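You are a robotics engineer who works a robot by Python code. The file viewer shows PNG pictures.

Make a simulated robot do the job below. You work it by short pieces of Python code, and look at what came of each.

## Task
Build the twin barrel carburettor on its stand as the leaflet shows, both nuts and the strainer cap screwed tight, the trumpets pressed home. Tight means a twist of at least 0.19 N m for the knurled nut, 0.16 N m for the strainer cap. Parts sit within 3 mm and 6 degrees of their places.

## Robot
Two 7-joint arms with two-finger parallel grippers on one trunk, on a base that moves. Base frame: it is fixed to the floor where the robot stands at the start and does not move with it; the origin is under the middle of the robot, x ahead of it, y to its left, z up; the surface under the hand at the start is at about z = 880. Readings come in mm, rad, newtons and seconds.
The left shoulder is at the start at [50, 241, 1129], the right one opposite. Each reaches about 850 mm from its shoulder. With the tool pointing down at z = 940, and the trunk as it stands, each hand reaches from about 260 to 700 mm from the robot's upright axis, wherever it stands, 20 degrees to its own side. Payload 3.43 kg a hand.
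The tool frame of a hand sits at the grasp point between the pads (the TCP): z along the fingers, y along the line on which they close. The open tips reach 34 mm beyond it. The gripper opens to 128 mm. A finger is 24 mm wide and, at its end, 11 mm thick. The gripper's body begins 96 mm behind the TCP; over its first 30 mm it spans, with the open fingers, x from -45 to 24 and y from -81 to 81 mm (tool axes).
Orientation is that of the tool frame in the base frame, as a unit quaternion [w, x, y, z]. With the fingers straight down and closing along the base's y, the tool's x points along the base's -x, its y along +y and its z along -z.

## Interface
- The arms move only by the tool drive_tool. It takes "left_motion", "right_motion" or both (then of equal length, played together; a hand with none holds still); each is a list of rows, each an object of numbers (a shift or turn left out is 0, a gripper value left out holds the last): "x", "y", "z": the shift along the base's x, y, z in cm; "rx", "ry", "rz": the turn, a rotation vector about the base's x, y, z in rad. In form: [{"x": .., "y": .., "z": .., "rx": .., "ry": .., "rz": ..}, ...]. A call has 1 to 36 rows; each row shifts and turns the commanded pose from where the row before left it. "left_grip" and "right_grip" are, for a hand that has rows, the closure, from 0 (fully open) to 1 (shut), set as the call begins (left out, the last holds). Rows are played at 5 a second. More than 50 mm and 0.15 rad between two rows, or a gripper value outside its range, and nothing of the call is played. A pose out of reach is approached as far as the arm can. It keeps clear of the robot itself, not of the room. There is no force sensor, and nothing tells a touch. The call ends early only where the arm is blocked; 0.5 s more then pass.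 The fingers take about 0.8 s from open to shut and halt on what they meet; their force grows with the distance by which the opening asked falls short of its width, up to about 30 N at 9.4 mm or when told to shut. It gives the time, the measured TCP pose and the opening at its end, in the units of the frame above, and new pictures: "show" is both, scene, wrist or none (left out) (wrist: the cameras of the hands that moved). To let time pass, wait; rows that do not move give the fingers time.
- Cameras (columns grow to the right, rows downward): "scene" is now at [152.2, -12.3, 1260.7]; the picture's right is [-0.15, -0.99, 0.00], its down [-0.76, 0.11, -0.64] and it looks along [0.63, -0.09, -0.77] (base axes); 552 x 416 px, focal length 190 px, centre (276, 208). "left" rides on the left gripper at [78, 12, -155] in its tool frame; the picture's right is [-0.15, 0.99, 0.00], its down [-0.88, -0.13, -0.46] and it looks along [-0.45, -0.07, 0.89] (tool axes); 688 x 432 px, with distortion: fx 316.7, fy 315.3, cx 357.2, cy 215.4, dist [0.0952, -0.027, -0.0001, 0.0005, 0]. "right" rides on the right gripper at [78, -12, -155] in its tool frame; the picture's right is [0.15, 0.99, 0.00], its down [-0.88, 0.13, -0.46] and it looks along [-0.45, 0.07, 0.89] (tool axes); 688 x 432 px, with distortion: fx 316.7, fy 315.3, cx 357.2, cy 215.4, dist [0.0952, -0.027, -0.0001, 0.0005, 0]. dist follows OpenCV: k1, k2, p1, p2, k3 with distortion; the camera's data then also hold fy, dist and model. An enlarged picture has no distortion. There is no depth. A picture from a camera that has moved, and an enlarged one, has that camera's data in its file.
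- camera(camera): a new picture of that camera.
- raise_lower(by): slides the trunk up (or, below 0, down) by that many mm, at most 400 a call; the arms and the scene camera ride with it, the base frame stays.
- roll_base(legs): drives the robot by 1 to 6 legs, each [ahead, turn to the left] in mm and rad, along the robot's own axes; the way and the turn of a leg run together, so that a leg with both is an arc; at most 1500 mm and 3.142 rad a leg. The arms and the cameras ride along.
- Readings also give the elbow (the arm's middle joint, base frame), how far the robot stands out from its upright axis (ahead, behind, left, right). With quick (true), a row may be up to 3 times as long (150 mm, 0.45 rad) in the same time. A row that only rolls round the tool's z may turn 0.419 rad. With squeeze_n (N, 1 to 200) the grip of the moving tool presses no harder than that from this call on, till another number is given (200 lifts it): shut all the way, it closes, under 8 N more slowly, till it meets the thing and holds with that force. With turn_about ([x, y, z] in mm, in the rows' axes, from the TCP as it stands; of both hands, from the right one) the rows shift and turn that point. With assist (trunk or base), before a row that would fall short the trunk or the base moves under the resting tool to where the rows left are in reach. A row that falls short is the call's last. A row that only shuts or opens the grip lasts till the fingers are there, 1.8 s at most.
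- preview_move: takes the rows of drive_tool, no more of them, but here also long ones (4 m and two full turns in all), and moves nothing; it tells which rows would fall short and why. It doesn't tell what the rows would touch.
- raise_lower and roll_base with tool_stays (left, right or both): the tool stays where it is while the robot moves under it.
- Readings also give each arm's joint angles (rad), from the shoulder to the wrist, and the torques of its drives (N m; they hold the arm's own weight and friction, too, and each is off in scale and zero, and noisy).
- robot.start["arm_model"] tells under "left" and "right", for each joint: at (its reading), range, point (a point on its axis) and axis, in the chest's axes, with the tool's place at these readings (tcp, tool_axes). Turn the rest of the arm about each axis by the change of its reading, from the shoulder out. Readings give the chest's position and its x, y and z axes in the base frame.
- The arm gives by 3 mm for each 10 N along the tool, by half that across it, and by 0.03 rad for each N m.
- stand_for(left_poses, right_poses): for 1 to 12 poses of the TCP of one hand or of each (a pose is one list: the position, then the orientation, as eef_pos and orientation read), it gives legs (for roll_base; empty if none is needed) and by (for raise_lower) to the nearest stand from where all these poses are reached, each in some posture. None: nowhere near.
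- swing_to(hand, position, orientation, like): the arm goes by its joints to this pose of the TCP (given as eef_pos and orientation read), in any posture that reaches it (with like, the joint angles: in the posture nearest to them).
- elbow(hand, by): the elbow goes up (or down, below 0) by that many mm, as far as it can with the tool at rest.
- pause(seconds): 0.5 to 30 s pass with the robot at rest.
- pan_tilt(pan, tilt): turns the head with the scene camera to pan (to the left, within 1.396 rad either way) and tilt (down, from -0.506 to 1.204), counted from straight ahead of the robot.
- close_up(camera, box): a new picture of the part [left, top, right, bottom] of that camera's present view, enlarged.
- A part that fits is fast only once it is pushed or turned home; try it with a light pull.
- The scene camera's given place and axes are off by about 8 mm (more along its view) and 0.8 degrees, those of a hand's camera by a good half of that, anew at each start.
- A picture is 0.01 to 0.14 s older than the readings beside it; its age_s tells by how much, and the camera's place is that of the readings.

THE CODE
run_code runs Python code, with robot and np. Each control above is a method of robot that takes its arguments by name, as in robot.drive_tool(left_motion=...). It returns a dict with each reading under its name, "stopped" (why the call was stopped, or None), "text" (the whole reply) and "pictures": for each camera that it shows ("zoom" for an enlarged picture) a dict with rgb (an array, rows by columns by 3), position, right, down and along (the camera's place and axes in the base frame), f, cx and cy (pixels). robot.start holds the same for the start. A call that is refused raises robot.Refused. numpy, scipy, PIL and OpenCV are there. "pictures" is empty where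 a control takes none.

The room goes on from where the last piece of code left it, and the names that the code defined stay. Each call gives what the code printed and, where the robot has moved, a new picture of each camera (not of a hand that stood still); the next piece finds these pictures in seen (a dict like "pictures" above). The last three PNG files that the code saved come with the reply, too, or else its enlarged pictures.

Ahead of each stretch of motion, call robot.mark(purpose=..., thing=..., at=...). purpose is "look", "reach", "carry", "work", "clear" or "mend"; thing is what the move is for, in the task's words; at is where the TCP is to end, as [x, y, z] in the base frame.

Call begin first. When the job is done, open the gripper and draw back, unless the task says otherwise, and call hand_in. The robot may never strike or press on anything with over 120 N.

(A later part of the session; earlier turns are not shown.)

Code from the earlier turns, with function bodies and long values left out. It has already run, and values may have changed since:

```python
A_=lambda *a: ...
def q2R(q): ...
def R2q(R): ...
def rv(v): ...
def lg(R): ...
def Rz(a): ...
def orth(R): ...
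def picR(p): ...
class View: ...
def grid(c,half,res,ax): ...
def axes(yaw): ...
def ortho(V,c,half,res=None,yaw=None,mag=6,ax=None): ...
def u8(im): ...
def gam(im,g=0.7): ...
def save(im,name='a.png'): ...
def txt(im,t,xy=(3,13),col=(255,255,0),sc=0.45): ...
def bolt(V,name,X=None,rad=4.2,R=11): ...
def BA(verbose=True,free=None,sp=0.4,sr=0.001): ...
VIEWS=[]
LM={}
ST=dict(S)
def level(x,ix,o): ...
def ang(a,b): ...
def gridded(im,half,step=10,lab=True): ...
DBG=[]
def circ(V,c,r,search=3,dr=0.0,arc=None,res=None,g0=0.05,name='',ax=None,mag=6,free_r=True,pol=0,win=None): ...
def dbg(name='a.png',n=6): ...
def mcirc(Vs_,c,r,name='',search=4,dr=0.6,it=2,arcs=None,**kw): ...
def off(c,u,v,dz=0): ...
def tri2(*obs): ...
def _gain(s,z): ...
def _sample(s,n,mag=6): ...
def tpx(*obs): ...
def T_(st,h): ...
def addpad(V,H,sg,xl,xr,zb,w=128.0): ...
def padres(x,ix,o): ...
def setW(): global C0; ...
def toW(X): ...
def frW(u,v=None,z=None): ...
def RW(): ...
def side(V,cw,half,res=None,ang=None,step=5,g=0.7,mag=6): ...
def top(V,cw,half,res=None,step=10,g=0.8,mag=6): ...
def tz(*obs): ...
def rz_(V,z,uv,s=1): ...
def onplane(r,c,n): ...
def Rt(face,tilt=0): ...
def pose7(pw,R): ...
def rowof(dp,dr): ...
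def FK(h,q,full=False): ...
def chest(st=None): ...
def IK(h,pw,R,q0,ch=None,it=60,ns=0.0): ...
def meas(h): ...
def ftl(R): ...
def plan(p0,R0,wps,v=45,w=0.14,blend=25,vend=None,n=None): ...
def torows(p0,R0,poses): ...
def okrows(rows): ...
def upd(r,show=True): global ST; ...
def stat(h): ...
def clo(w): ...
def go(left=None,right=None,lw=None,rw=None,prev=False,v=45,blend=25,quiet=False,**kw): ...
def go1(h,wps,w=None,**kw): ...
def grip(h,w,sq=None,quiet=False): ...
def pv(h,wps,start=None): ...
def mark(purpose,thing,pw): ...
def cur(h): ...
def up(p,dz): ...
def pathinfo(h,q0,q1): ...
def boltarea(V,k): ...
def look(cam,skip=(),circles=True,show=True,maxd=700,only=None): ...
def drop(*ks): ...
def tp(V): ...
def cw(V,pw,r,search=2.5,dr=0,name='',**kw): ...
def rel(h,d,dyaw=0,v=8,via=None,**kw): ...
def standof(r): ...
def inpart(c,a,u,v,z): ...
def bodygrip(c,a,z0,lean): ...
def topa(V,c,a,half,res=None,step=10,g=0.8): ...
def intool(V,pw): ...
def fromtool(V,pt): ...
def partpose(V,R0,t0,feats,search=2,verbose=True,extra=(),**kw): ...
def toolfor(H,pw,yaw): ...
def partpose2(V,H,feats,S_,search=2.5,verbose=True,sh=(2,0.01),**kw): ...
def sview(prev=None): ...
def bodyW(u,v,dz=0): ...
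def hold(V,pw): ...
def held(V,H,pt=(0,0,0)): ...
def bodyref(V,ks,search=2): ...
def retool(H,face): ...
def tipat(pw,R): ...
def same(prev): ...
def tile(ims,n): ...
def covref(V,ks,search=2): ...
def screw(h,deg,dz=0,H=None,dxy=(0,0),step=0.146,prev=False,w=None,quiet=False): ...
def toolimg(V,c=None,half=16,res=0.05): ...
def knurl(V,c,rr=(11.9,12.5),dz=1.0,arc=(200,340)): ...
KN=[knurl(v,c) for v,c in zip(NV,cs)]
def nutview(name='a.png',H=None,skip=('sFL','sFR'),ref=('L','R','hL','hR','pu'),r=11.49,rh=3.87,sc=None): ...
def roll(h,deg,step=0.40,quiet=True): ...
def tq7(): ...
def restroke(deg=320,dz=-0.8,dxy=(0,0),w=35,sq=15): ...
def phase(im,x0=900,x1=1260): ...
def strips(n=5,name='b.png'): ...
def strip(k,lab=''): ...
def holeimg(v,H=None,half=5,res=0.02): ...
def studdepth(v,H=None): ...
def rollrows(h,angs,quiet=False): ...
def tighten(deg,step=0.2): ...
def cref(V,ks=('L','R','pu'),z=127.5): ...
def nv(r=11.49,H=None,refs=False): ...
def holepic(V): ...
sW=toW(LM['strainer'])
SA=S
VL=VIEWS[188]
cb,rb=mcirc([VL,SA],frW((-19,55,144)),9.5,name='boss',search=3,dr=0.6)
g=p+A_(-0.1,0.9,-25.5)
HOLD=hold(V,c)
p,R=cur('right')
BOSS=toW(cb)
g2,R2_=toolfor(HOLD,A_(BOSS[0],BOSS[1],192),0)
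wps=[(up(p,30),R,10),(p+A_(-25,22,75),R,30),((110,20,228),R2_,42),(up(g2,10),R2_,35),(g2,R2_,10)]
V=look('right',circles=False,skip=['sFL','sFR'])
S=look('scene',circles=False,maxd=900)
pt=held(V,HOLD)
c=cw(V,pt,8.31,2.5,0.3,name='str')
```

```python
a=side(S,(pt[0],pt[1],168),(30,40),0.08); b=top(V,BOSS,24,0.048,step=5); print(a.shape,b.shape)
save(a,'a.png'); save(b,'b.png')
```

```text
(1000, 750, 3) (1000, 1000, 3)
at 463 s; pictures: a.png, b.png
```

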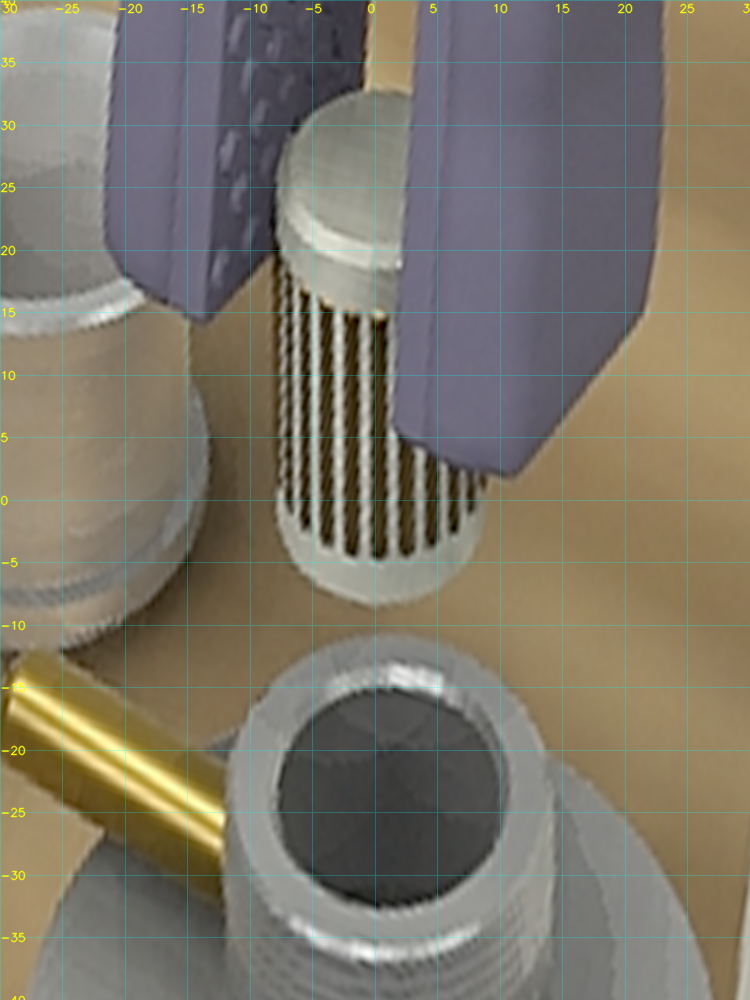

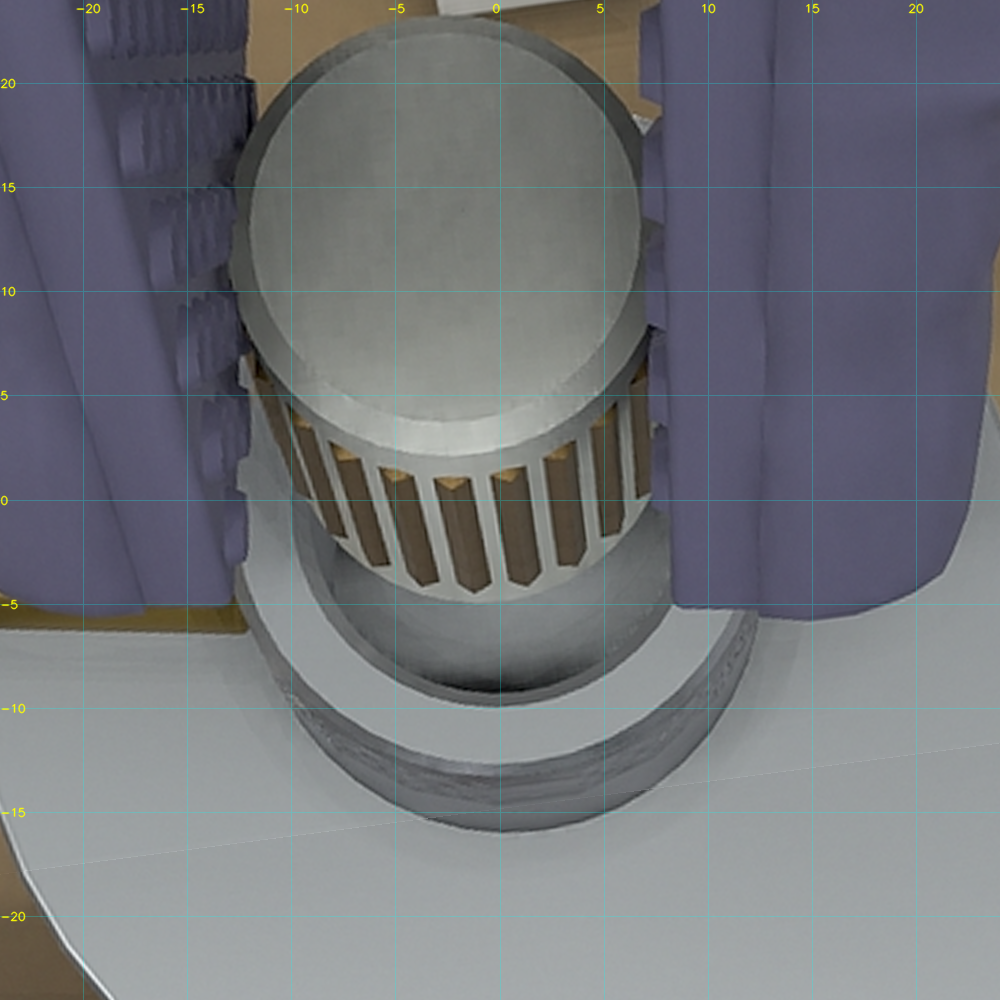

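```python
cb2,_=mcirc([V,S],frW((-18.9,53.2,167.3)),8.3,name='strbot',search=1.5,dr=0.1,arcs={V.id:(225,325),S.id:(230,370)},free_r=False)
cm,rm=mcirc([V,S,SA],frW((-18.7,54.9,144)),10.1,name='mouth',search=1.0,dr=0.2,arcs={V.id:(195,315)})
print(toW(cm)); dbg('a.png')
print(held(V,HOLD,(0,0,-26.5)))
```

```text
strbot [ 532.77   66.19 1047.46] W [-18.61  53.22 167.63] r 8.29 [8.29, 8.29] miss [0.18 0.18] f [0.84, 1.0]
mouth [ 534.2    65.78 1023.9 ] W [-18.68  54.7  144.08] r 9.72 [9.8, 9.67, 9.69] miss [0.24 0.13 0.12] f [1.0, 0.81, 0.86]
[-18.68  54.7  144.08]
[-18.75  53.07 167.22]
at 463 s; pictures: a.png
```

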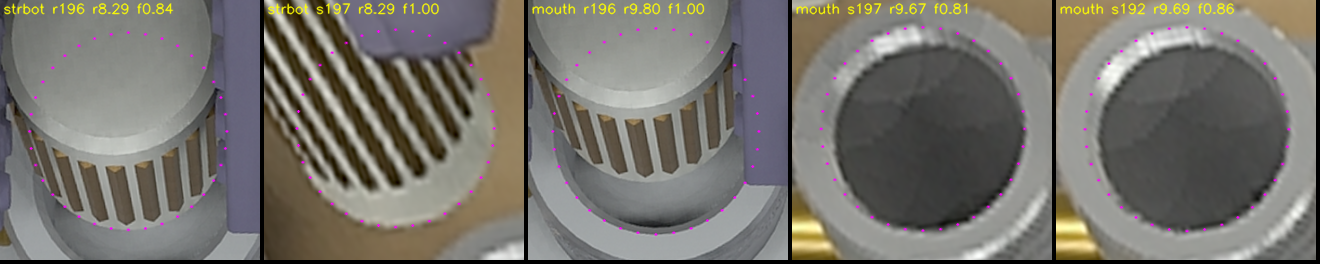

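```python
BOSS=A_(-18.7,54.8,144.0)
p,R=cur('right'); g=p+A_(0,1.3,-19.5)
go(right=[(g,R,8)],blend=0)
V=look('right',circles=False,skip=['sFL','sFR']); S=look('scene',circles=False,maxd=900); BA(False); setW(); print(list(V.obs),tp(V)[0],ftl(tp(V)[1]))
pt=held(V,HOLD); c=cw(V,pt,8.31,2.5,0.3,name='str'); print(intool(V,c),'foot',held(V,HOLD,(0,0,-26.5)))
cw(V,BOSS,9.8,1.5,0.1,name='mouth',arc=(195,315)); cw(V,BOSS,12.4,1.5,0.3,name='outer',arc=(195,315)); cw(VIEWS[196],BOSS,12.4,1.5,0.3,name='outer',arc=(195,315)); cw(VIEWS[196],BOSS,9.8,1.5,0.1,name='mouth',arc=(195,315))
dbg('a.png'); save(side(S,(BOSS[0],BOSS[1],152),(30,30),0.08),'b.png')
```

```text
t463.8 right W [-19.3  60.  198.2] ftl [89.53 -8.65 -0.42] w 15.5 m-c [-0.7 -0.2  0.6] [-4.6 -6.4 -2.7] q [ 1.9  -0.09 -1.84  1.01  2.15 -1.54  1.37] tq [15.01, 1.46, 5.52, -2.47, 0.05, 0.04, -0.08]
['tFL', 'gFR'] [-19.12  58.91 198.87] [89.7  -8.77 -0.4 ]
str right [-19.    54.79 173.77] r 8.27 f 0.86 rms 0.03
[ 0.25  0.03 25.44] foot [-18.85  54.59 147.27]
mouth right [-18.74  55.17 144.  ] r 9.78 f 1.00 rms 0.02
outer right [-18.73  55.23 144.  ] r 12.56 f 0.87 rms 0.02
outer right [-18.87  54.52 144.  ] r 12.48 f 1.00 rms 0.02
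mouth right [-18.87  54.53 144.  ] r 9.76 f 1.00 rms 0.02
at 464 s; pictures: scene, right, a.png, b.png
```

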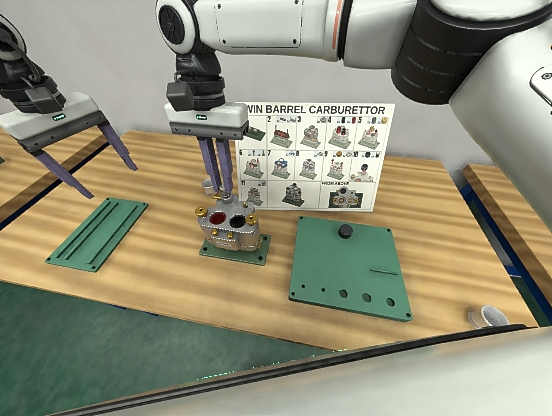

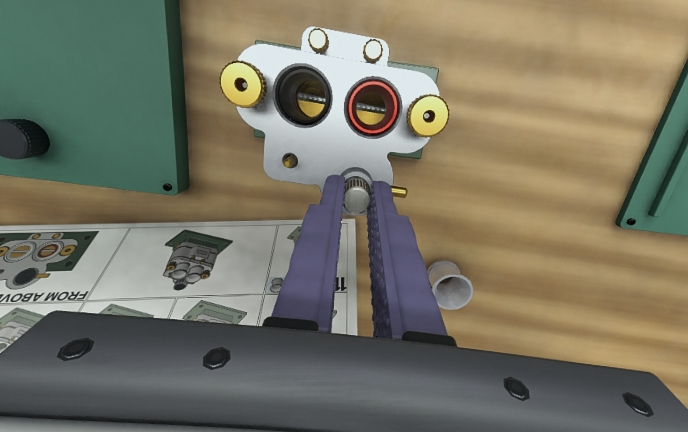

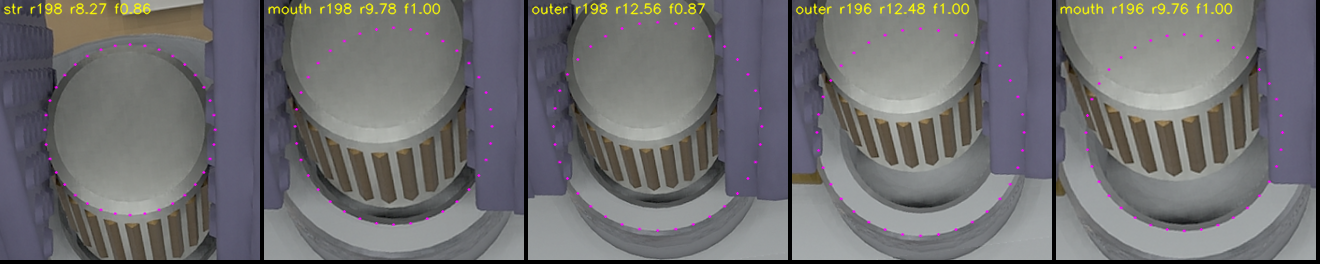

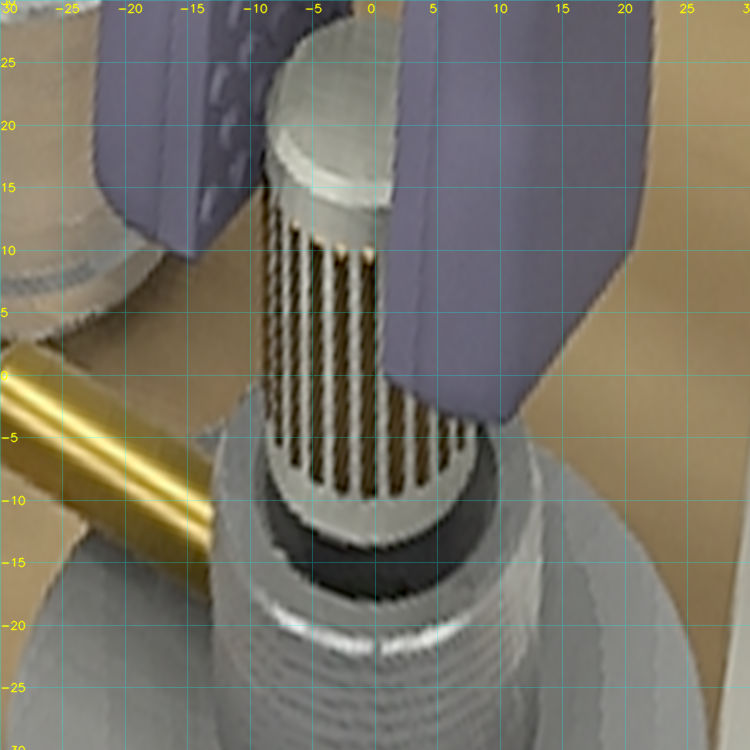

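```python
for z in (118,122,126,130):
    cw(VIEWS[188],(-18.7,54.9,z),9.0,2.0,0.0,name='floor%d'%z,arc=(45,125),free_r=False)
DBG.clear()
p,R=cur('right'); g=p+A_(0.2,0.35,-18.0)
go(right=[(p+A_(0.2,0.35,-2.5),R,2.5),(g,R,4)],blend=0)
V=look('right',circles=False,skip=['sFL','sFR']); S=look('scene',circles=False,maxd=900); BA(False); setW(); print(list(V.obs),tp(V)[0],ftl(tp(V)[1]))
pt=held(V,HOLD); c=cw(V,pt,8.31,2.5,0.3,name='str'); print(intool(V,c),'foot',held(V,HOLD,(0,0,-26.5)))
dbg('a.png'); save(side(S,(BOSS[0],BOSS[1],145),(30,30),0.08),'b.png')
```

```text
floor118 right [-20.02  53.07 118.  ] r 9.00 f 0.20 rms 0.07
floor122 right [-16.76  56.86 122.  ] r 9.00 f 0.33 rms 0.05
floor126 right [-18.61  55.28 126.  ] r 9.00 f 0.42 rms 0.05
floor130 right [-18.36  53.04 130.  ] r 9.00 f 0.47 rms 0.05
t465.3 right W [-19.7  59.1 180.9] ftl [89.65 -8.54 -0.39] w 15.5 m-c [-1.2 -1.4  1.3] [-2.6 -5.9 -0.7] q [ 1.87 -0.09 -1.85  1.03  2.13 -1.52  1.38] tq [14.2, 1.84, 5.48, -2.64, 0.09, 0.05, 0.03]
['tFL', 'gFR'] [-19.18  58.54 181.55] [89.74 -8.65 -0.36]
str right [-19.07  54.45 156.44] r 8.28 f 0.88 rms 0.03
[ 0.26  0.02 25.44] foot [-18.94  54.33 129.94]
at 465 s; pictures: scene, right, a.png, b.png
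```

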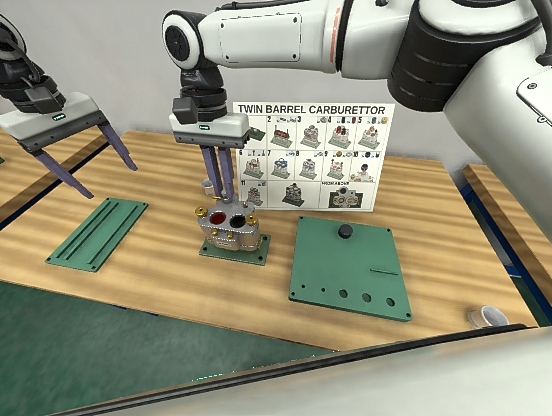

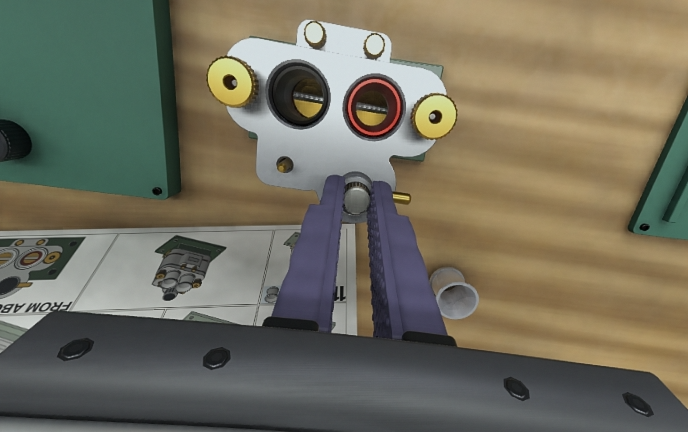

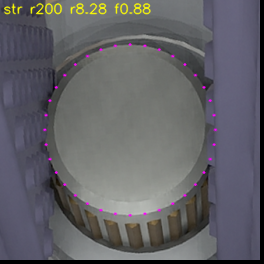

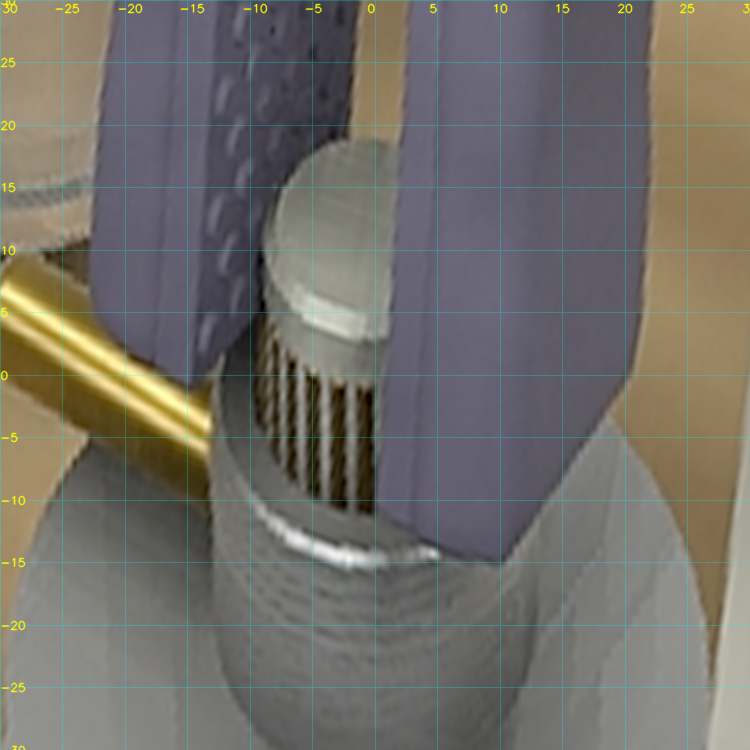

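```python
p,R=cur('right'); mark('clear','strainer',up(p,25))
grip('right',34,sq=15)
V=look('right',circles=False,skip=['sFL','sFR']); S=look('scene',circles=False,maxd=900); BA(False); setW()
save(side(S,(BOSS[0],BOSS[1],145),(30,30),0.08),'b.png')
for z in (144,148,152): cw(V,(BOSS[0],BOSS[1],z),8.3,2.5,0.3,name='str%d'%z)
dbg('a.png')
```

```text
t466.1 right W [-19.6  59.1 180.8] ftl [89.64 -8.56 -0.28] w 33.8 m-c [-1.1 -1.4  1.1] [-3.  -4.  -0.9] q [ 1.87 -0.08 -1.85  1.03  2.13 -1.51  1.38] tq [15.3, 1.43, 5.68, -2.46, 0.12, -0.09, -0.07]
str144 right [-18.81  56.79 144.  ] r 8.26 f 0.53 rms 0.05
str148 right [-19.13  55.67 148.  ] r 8.52 f 0.97 rms 0.02
str152 right [-18.95  54.56 152.  ] r 8.34 f 0.97 rms 0.02
at 466 s; pictures: scene, right, b.png, a.png
```

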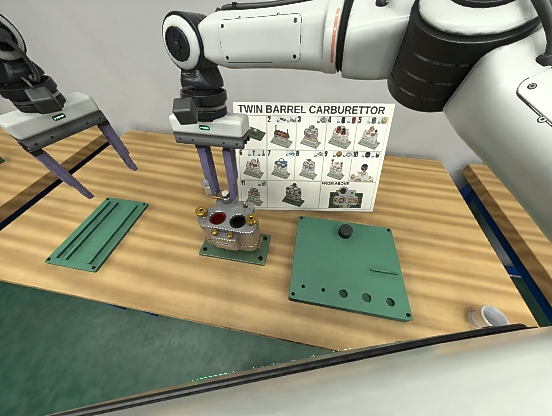

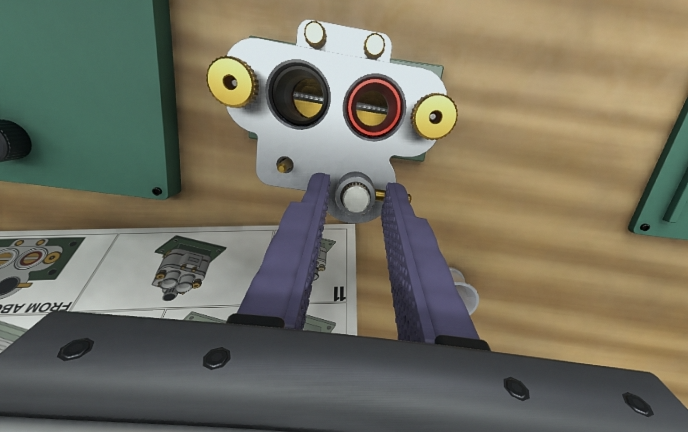

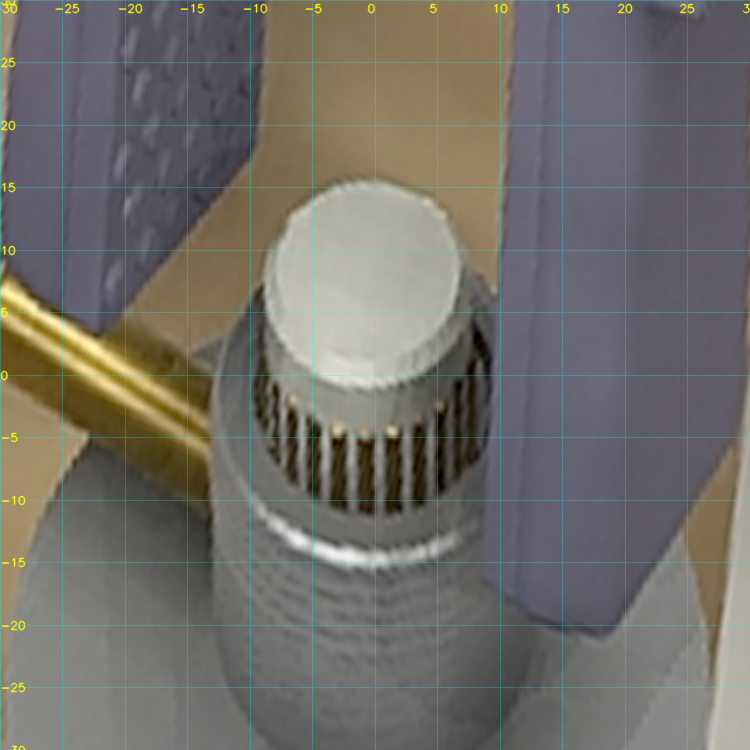

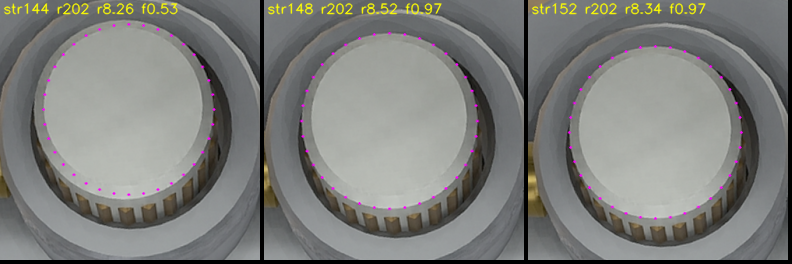

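```python
SS2=S; VSt=V
cs,rs=mcirc([V,S],frW((BOSS[0],BOSS[1],152.5)),8.31,name='str',search=1.5,dr=0.1)
cC,rC=mcirc([S,VIEWS[196]],frW((289.7,74.5,48)),15.5,name='cap',search=3,dr=1.0); dbg('a.png')
save(tile([side(S,(289.7,74.5,37),(30,30),0.075),side(S,(-45,55,135),(30,30),0.075,ang=0)],2),'b.png')
p,R=cur('right'); Rc=Rt(200); gC=A_(289.7,74.5,70.5)
wps=[(up(p,28),R,14),((110,55,208),Rt(130,-3),40),(gC+A_(-15,-3,62),Rt(190),42),(up(gC,26),Rc,18)]
go(right=wps,prev=True)
```

```text
str [ 533.96   66.18 1032.4 ] W [-18.97  54.33 152.68] r 8.33 [8.31, 8.36] miss [0.07 0.07] f [0.98, 0.82]
cap [ 453.58 -232.4   927.38] W [289.59  74.4   47.66] r 16.89 [16.89, 16.88] miss [0.05 0.05] f [0.72, 0.56]
preview 18 every row is in reach
at 466 s; pictures: scene, a.png, b.png
```

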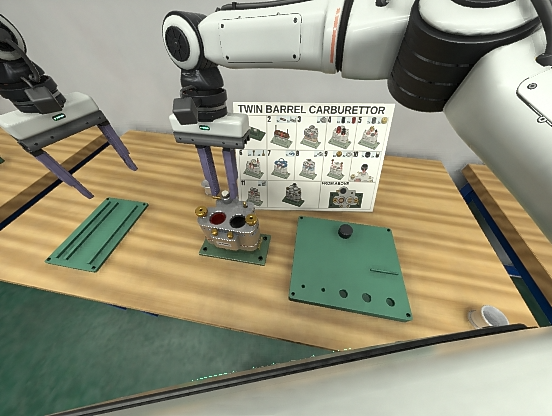

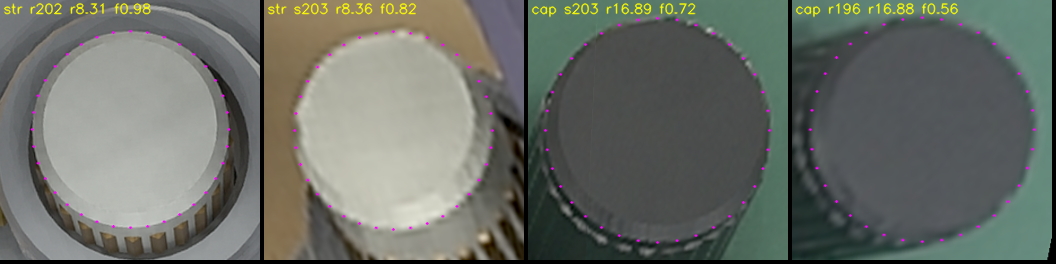

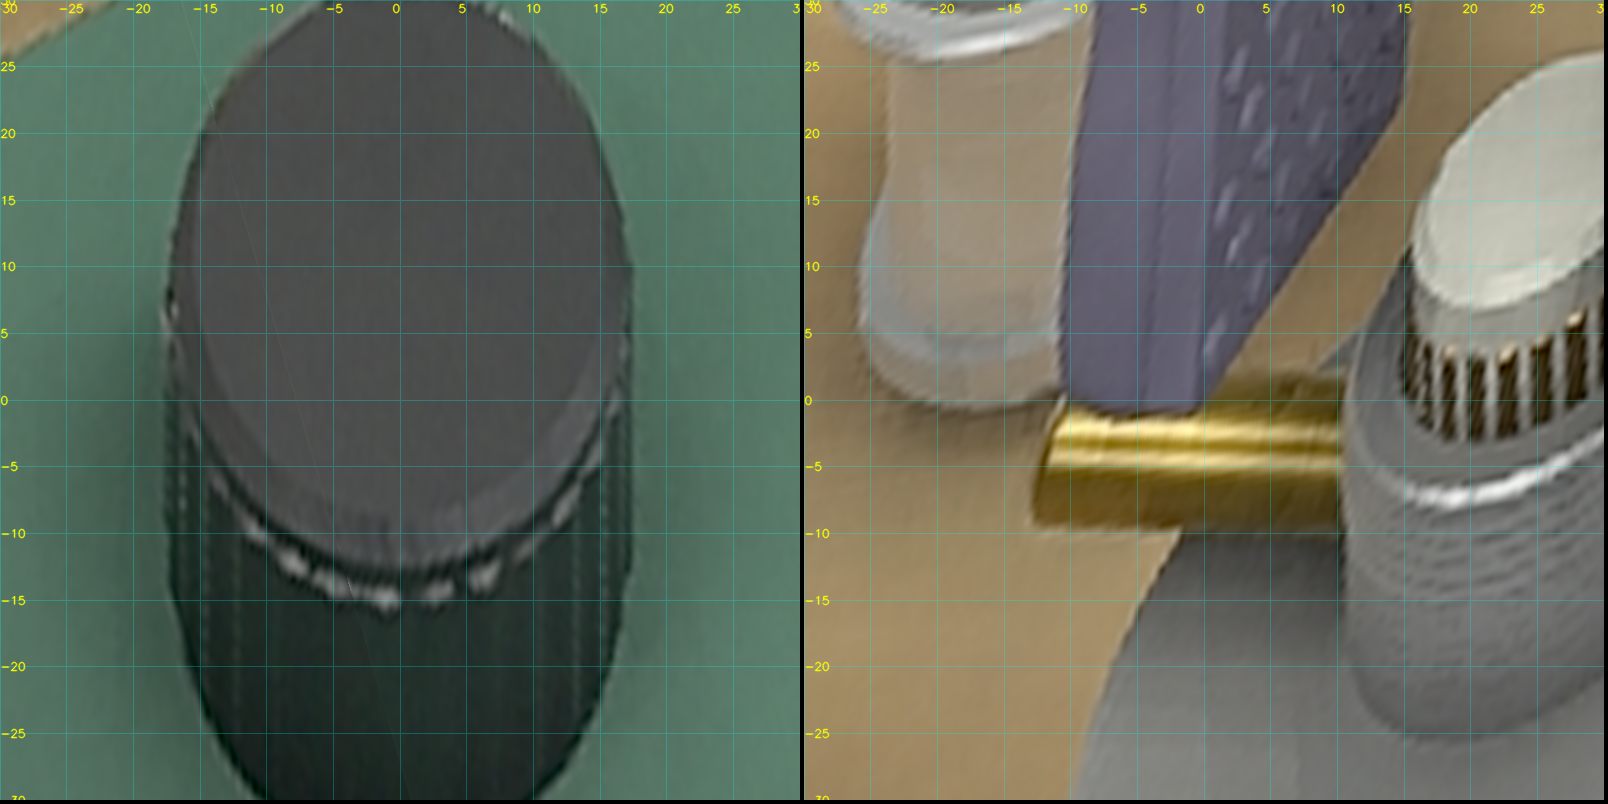

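```python
mark('reach','strainer cap',gC)
go(right=wps,blend=25,rw=54)
V=look('right',circles=False,skip=['sFL','sFR']); S=look('scene',circles=False,maxd=900); BA(False); setW(); print(list(V.obs),tp(V)[0],ftl(tp(V)[1]))
cC,rC=mcirc([V,SS2],frW((289.6,74.4,48.5)),15.3,name='cap',search=2.5,dr=0.5); dbg('a.png')
save(top(V,toW(cC),24,0.05,step=5,g=0.5),'b.png')
```

```text
t470.1 right W [289.6  71.7 100. ] ftl [199.84   0.16  -0.16] w 53.3 m-c [-0.1 -2.8  3.5] [ 1.7  3.6 -2.8] q [ 1.8   0.97 -1.88  2.1   1.61 -1.4  -0.49] tq [10.82, -1.53, 6.09, -0.97, -0.21, -0.03, 0.0]
[] [289.57  71.67  99.98] [199.87   0.08  -0.11]
cap [ 453.42 -232.03  929.59] W [289.29  74.13  49.87] r 15.47 [15.5, 15.44] miss [0.19 0.19] f [1.0, 0.77]
at 470 s; pictures: scene, right, a.png, b.png
```

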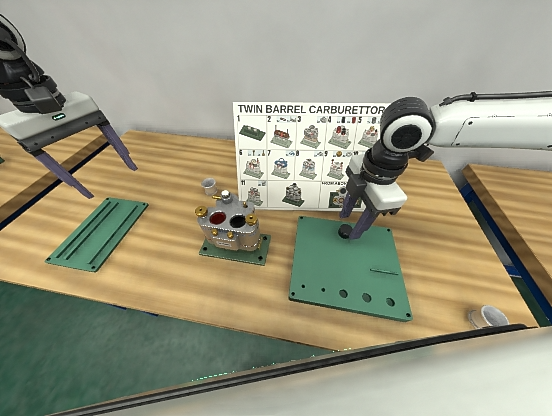

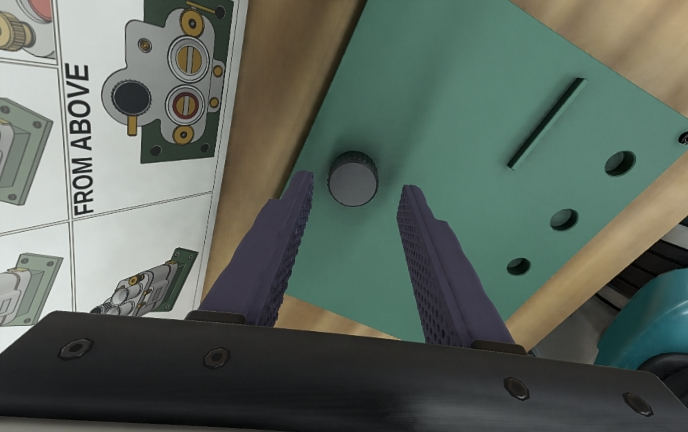

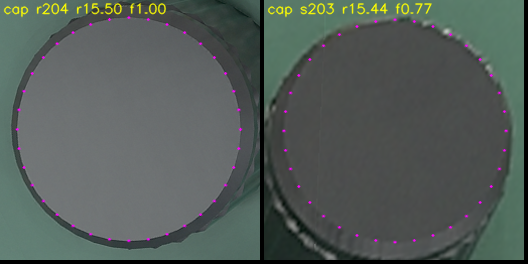

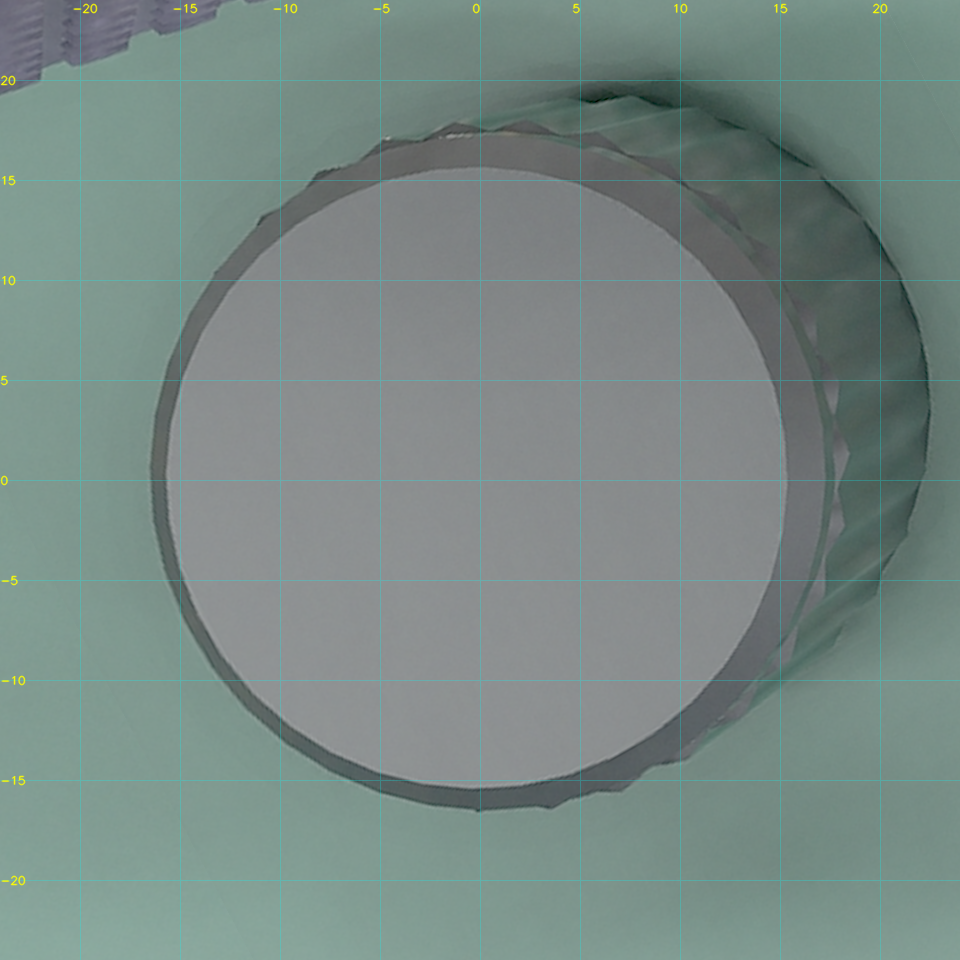

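```python
Vc0=V; capW=toW(cC)
p,R=cur('right'); g=p+A_(-0.3,1.9,-27.7)
go(right=[(g,R,9)],blend=0)
V=look('right',circles=False,skip=['sFL','sFR']); BA(False); setW(); print(list(V.obs),tp(V)[0],ftl(tp(V)[1]))
c=cw(V,capW,15.5,2.5,0.3,name='cap'); print(intool(V,c)); dbg('a.png')
```

```text
t471.2 right W [288.7  74.1  70.9] ftl [199.52  -0.    -0.16] w 53.3 m-c [-0.7 -2.3  2.1] [ 2.7  0.9 -8.4] q [ 1.76  0.96 -1.94  2.08  1.56 -1.33 -0.48] tq [11.12, -1.46, 6.24, -0.32, -0.19, 0.07, -0.04]
[] [288.73  74.13  70.88] [199.73  -0.01  -0.07]
cap right [289.37  74.47  49.87] r 15.43 f 1.00 rms 0.03
[ 0.71 -0.09 21.01]
at 471 s; pictures: scene, right, a.png
```

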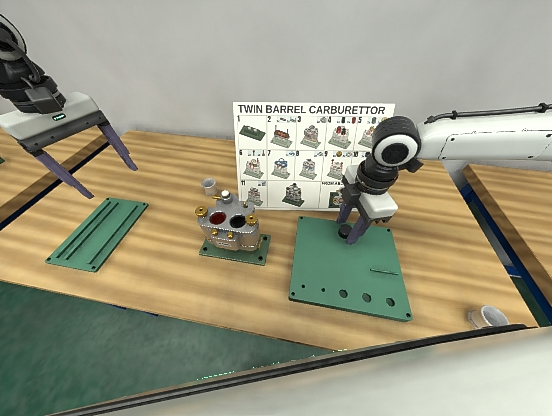

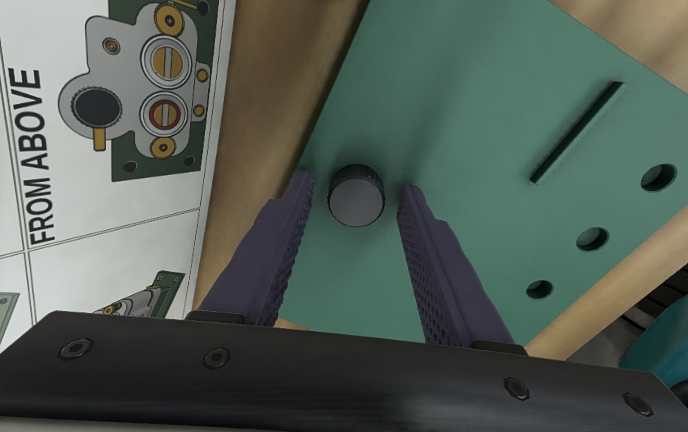

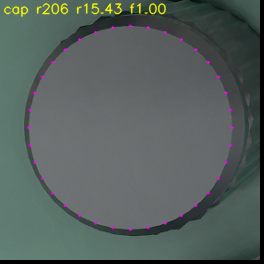

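```python
grip('right',0,sq=20)
V=look('right',circles=False,skip=['sFL','sFR']); BA(False); setW()
c,rr,f,_=circ(V,frW(capW),15.5,2.5,0.3); o=V.pose()[1]; c=toW(o+(c-o)*15.5/rr); print(c,rr); HOLD=hold(V,c); print(HOLD[1]); DBG.clear()
p,R=cur('right'); R2_=Rt(334); g2=A_(BOSS[0],BOSS[1]+1.0,152.7+23.5+21.5+14)
print(g2)
wps=[(up(p,30),R,15),((200,65,170),Rt(245),35),((90,58,222),Rt(295),35),(up(g2,9),R2_,30),(g2,R2_,9)]
go(right=wps,prev=True)
q,e1,e2=IK('right',up(g2,-30),R2_,A_([1.72,-0.1,-1.56,1.1,1.72,-1.6,-2.7])); print(q.round(2),e1,e2)
```

```text
t472.6 right W [288.8  74.   70.9] ftl [199.52  -0.    -0.16] w 33.0 m-c [-0.6 -2.4  2.1] [ 2.7  0.9 -8.4] q [ 1.76  0.96 -1.94  2.08  1.56 -1.33 -0.48] tq [10.76, -1.63, 6.34, -0.52, -0.12, 0.01, -0.06]
[289.14  74.15  49.3 ] 15.447658718420668
[ 0.39  0.05 21.58]
[-18.7  55.8 211.7]
preview 21 every row is in reach
[ 1.73 -0.03 -1.57  1.19  1.72 -1.63 -2.7 ] 1.3406493525361334e-13 7.69070083161124e-16
at 473 s; pictures: scene, right, 1971_zoom.png, 1972_zoom.png, 1973_zoom.png
```

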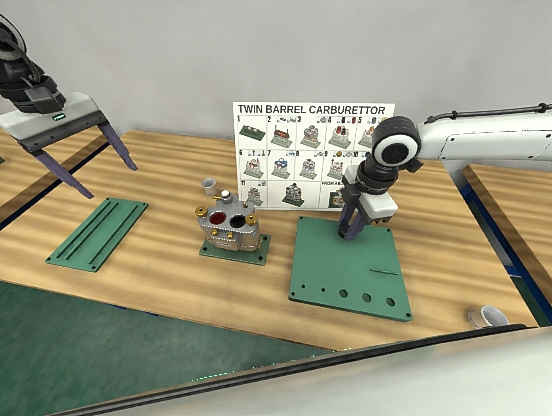

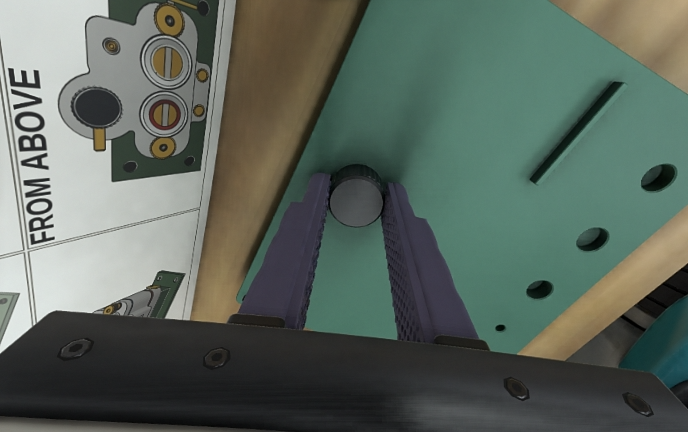

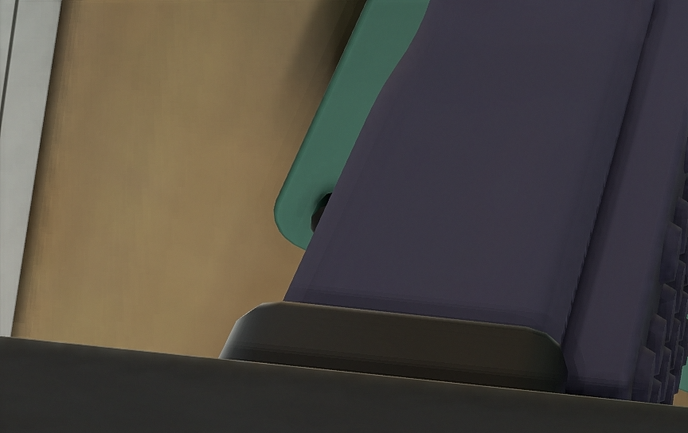

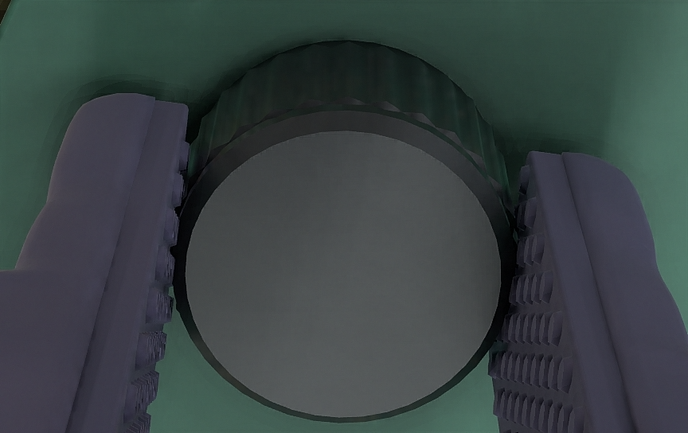

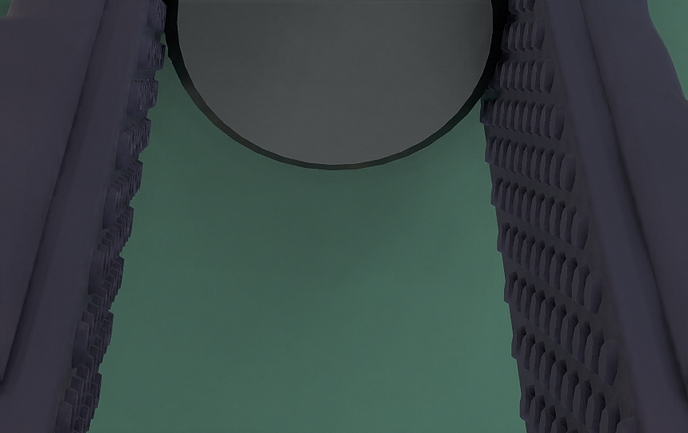

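```python
g2=A_(BOSS[0]+0.3,BOSS[1]+1.0,193.5)
wps=[(up(p,30),R,15),((200,65,170),Rt(245),35),((90,58,222),Rt(295),35),(up(g2,28),R2_,30),(g2,R2_,9)]
mark('carry','strainer cap',up(g2,-10))
go(right=wps,blend=22)
V=look('right',circles=False,skip=['sFL','sFR']); S=look('scene',circles=False,maxd=900); BA(2); setW(); print(list(V.obs),tp(V)[0],ftl(tp(V)[1]))
pt=held(V,HOLD); c=cw(V,pt,15.5,2.5,0.3,name='cap'); print(intool(V,c),'foot',held(V,HOLD,(0,0,-23)))
cw(S,pt,15.5,2.5,0.2,name='capS')
cw(V,(-58.1,1.3,146.5),11.49,2.5,0.2,name='nutL'); cw(VSt,(-58.1,1.3,146.5),11.49,2.5,0.2,name='nutL'); cw(VSt,BOSS,12.5,1.5,0.2,name='boss')
dbg('a.png'); save(side(S,(BOSS[0],BOSS[1],152),(35,35),0.08,g=0.5),'b.png')
```

```text
t477.5 right W [-19.1  54.1 194.3] ftl [-26.44  -0.09  -0.21] w 33.0 m-c [-0.7 -1.7  0.8] [-2.6  3.  -7.7] q [ 1.78 -0.04 -1.59  1.19  1.78 -1.62 -2.7 ] tq [14.81, 0.64, 6.25, -1.92, -0.13, 0.07, -0.11]
scene [-7.39  5.25  0.88 -8.04  3.31  4.36] sd [0.18 0.3  0.33 0.34 0.31 0.29]
left [-1.77 -0.34  1.72 13.02  1.09  1.27] sd [0.16 0.17 0.38 0.65 0.65 0.43]
right [ 0.77  2.07  7.01  0.22 -4.6   4.99] sd [0.08 0.07 0.38 0.25 0.22 0.28]
208 right n 1 rms 0.02 dp [-0.32 -0.48  0.08 -0.23  0.18  0.15] []
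209 scene n 11 rms 0.02 dp [ 0.05  0.04  0.    0.04  0.06 -0.02] []
['sNL'] [-18.56  53.96 194.37] [-26.36  -0.05  -0.21]
cap right [-18.98  54.12 172.79] r 15.49 f 1.00 rms 0.03
[ 0.43  0.03 21.58] foot [-18.98  54.09 149.79]
capS scene [-19.33  55.53 172.79] r 15.44 f 0.62 rms 0.10
nutL right [-58.45   1.08 146.5 ] r 11.46 f 1.00 rms 0.02
nutL right [-58.24   1.4  146.5 ] r 11.59 f 0.93 rms 0.05
boss right [-18.63  55.17 144.  ] r 12.63 f 0.71 rms 0.06
at 478 s; pictures: scene, right, a.png, b.png
```

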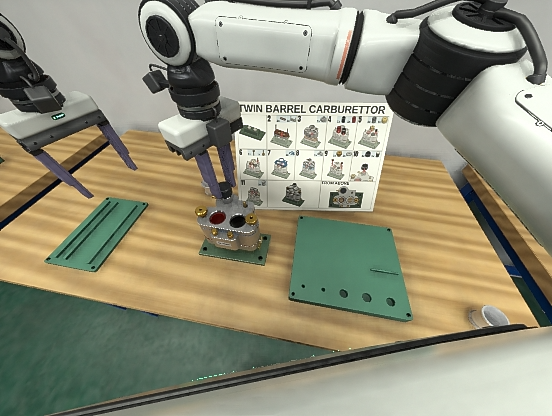

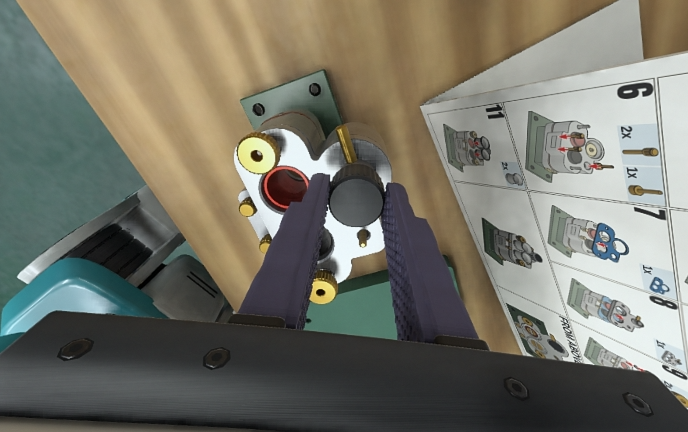

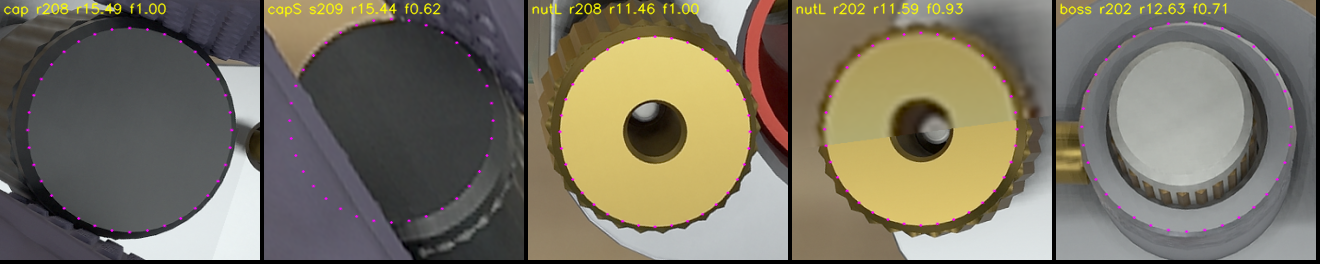

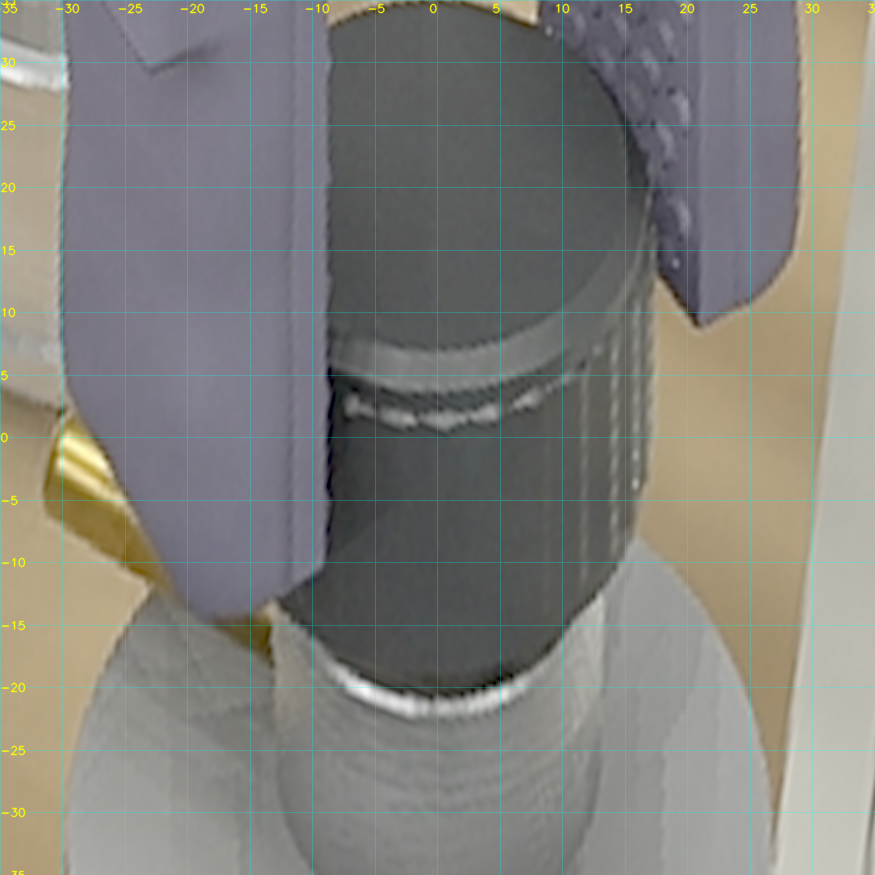

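```python
LM['nutL']=frW((-58.2,1.35,146.5))
def cv_(name='b.png',sc=True):
    V=look('right',circles=False,skip=['sFL','sFR'])
    if V.vis(LM['nutL'],10):
        c,rr,f,rms=circ(V,LM['nutL'],11.49,2.0,0.1)
        if f>0.85 and abs(rr-11.49)<0.12: V.obs['nutL']=(V.norm(c),0.12)
    BA(False); setW()
    c,rr,f,rms=circ(V,frW(held(V,HOLD)),15.5,2.5,0.4); o=V.pose()[1]; c2=toW(o+(c-o)*15.5/rr); c=toW(c); ct=intool(V,c); DBG.clear()
    KN.append(knurl(V,ct,rr=(16.5,17.1),dz=2.5))
    print('   face %.2f'%ftl(tp(V)[1])[0],'tool',tp(V)[0].round(2),'cap',c.round(2),'byR',c2.round(2),'r %.2f'%rr,'in tool',ct.round(2),'tq7',tq7(),'w',ST['right_grip_width'],list(V.obs))
    if sc:
        S=look('scene',circles=False,maxd=900); BA(False); setW(); SI.append(side(S,(BOSS[0],BOSS[1],145),(28,35),0.1,g=0.5)); save(tile(SI[-3:],3),name)
    return V
SI=[]
p,R=cur('right'); g=p+A_(0.0,0.35,-10)
go(right=[(p+A_(0,0.35,-3),R,3),(g,R,2.5)],blend=0)
V=cv_()
```

```text
t478.8 right W [-18.6  54.3 185.8] ftl [-26.44  -0.19  -0.17] w 33.0 m-c [-0.2 -1.8  2.3] [-1.1  4.3 -7.7] q [ 1.76 -0.03 -1.6   1.2   1.77 -1.6  -2.69] tq [14.26, 0.82, 6.36, -1.17, -0.14, 0.15, -0.04]
   face -26.44 tool [-18.32  54.43 185.76] cap [-18.78  54.61 164.18] byR [-18.72  54.58 164.04] r 15.49 in tool [ 0.43  0.04 21.58] tq7 -0.04 w 33.0 ['sNL', 'nutL']
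at 479 s; pictures: scene, right, b.png
```

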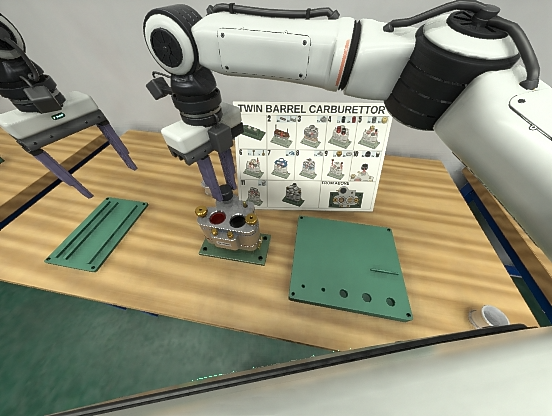

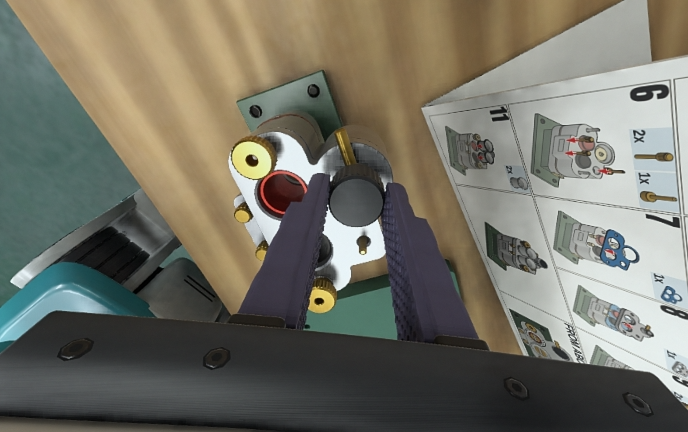

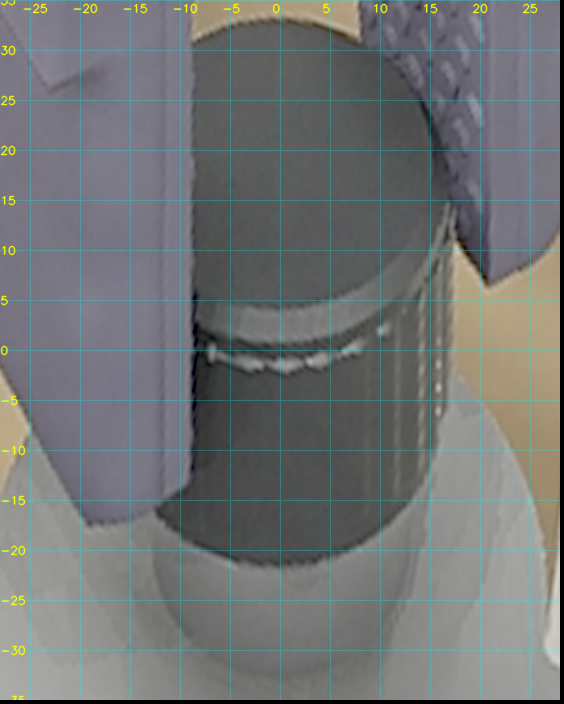

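```python
p,R=cur('right'); g=p+A_(0.0,0.1,-4.5)
go(right=[(g,R,2.25)],blend=0)
V=cv_()
```

```text
t479.5 right W [-17.8  54.7 185.1] ftl [-26.44  -0.19  -0.17] w 33.0 m-c [ 0.6 -1.6  6.1] [-1.1  4.3 -7.7] q [ 1.76 -0.03 -1.6   1.2   1.76 -1.6  -2.69] tq [10.98, 0.57, 4.34, -0.96, -0.16, 0.35, -0.02]
   face -26.44 tool [-17.95  54.81 185.01] cap [-18.49  55.01 163.43] byR [-18.43  54.99 163.29] r 15.49 in tool [ 0.49  0.03 21.59] tq7 -0.02 w 33.0 ['sNL', 'nutL']
at 480 s; pictures: scene, b.png
```

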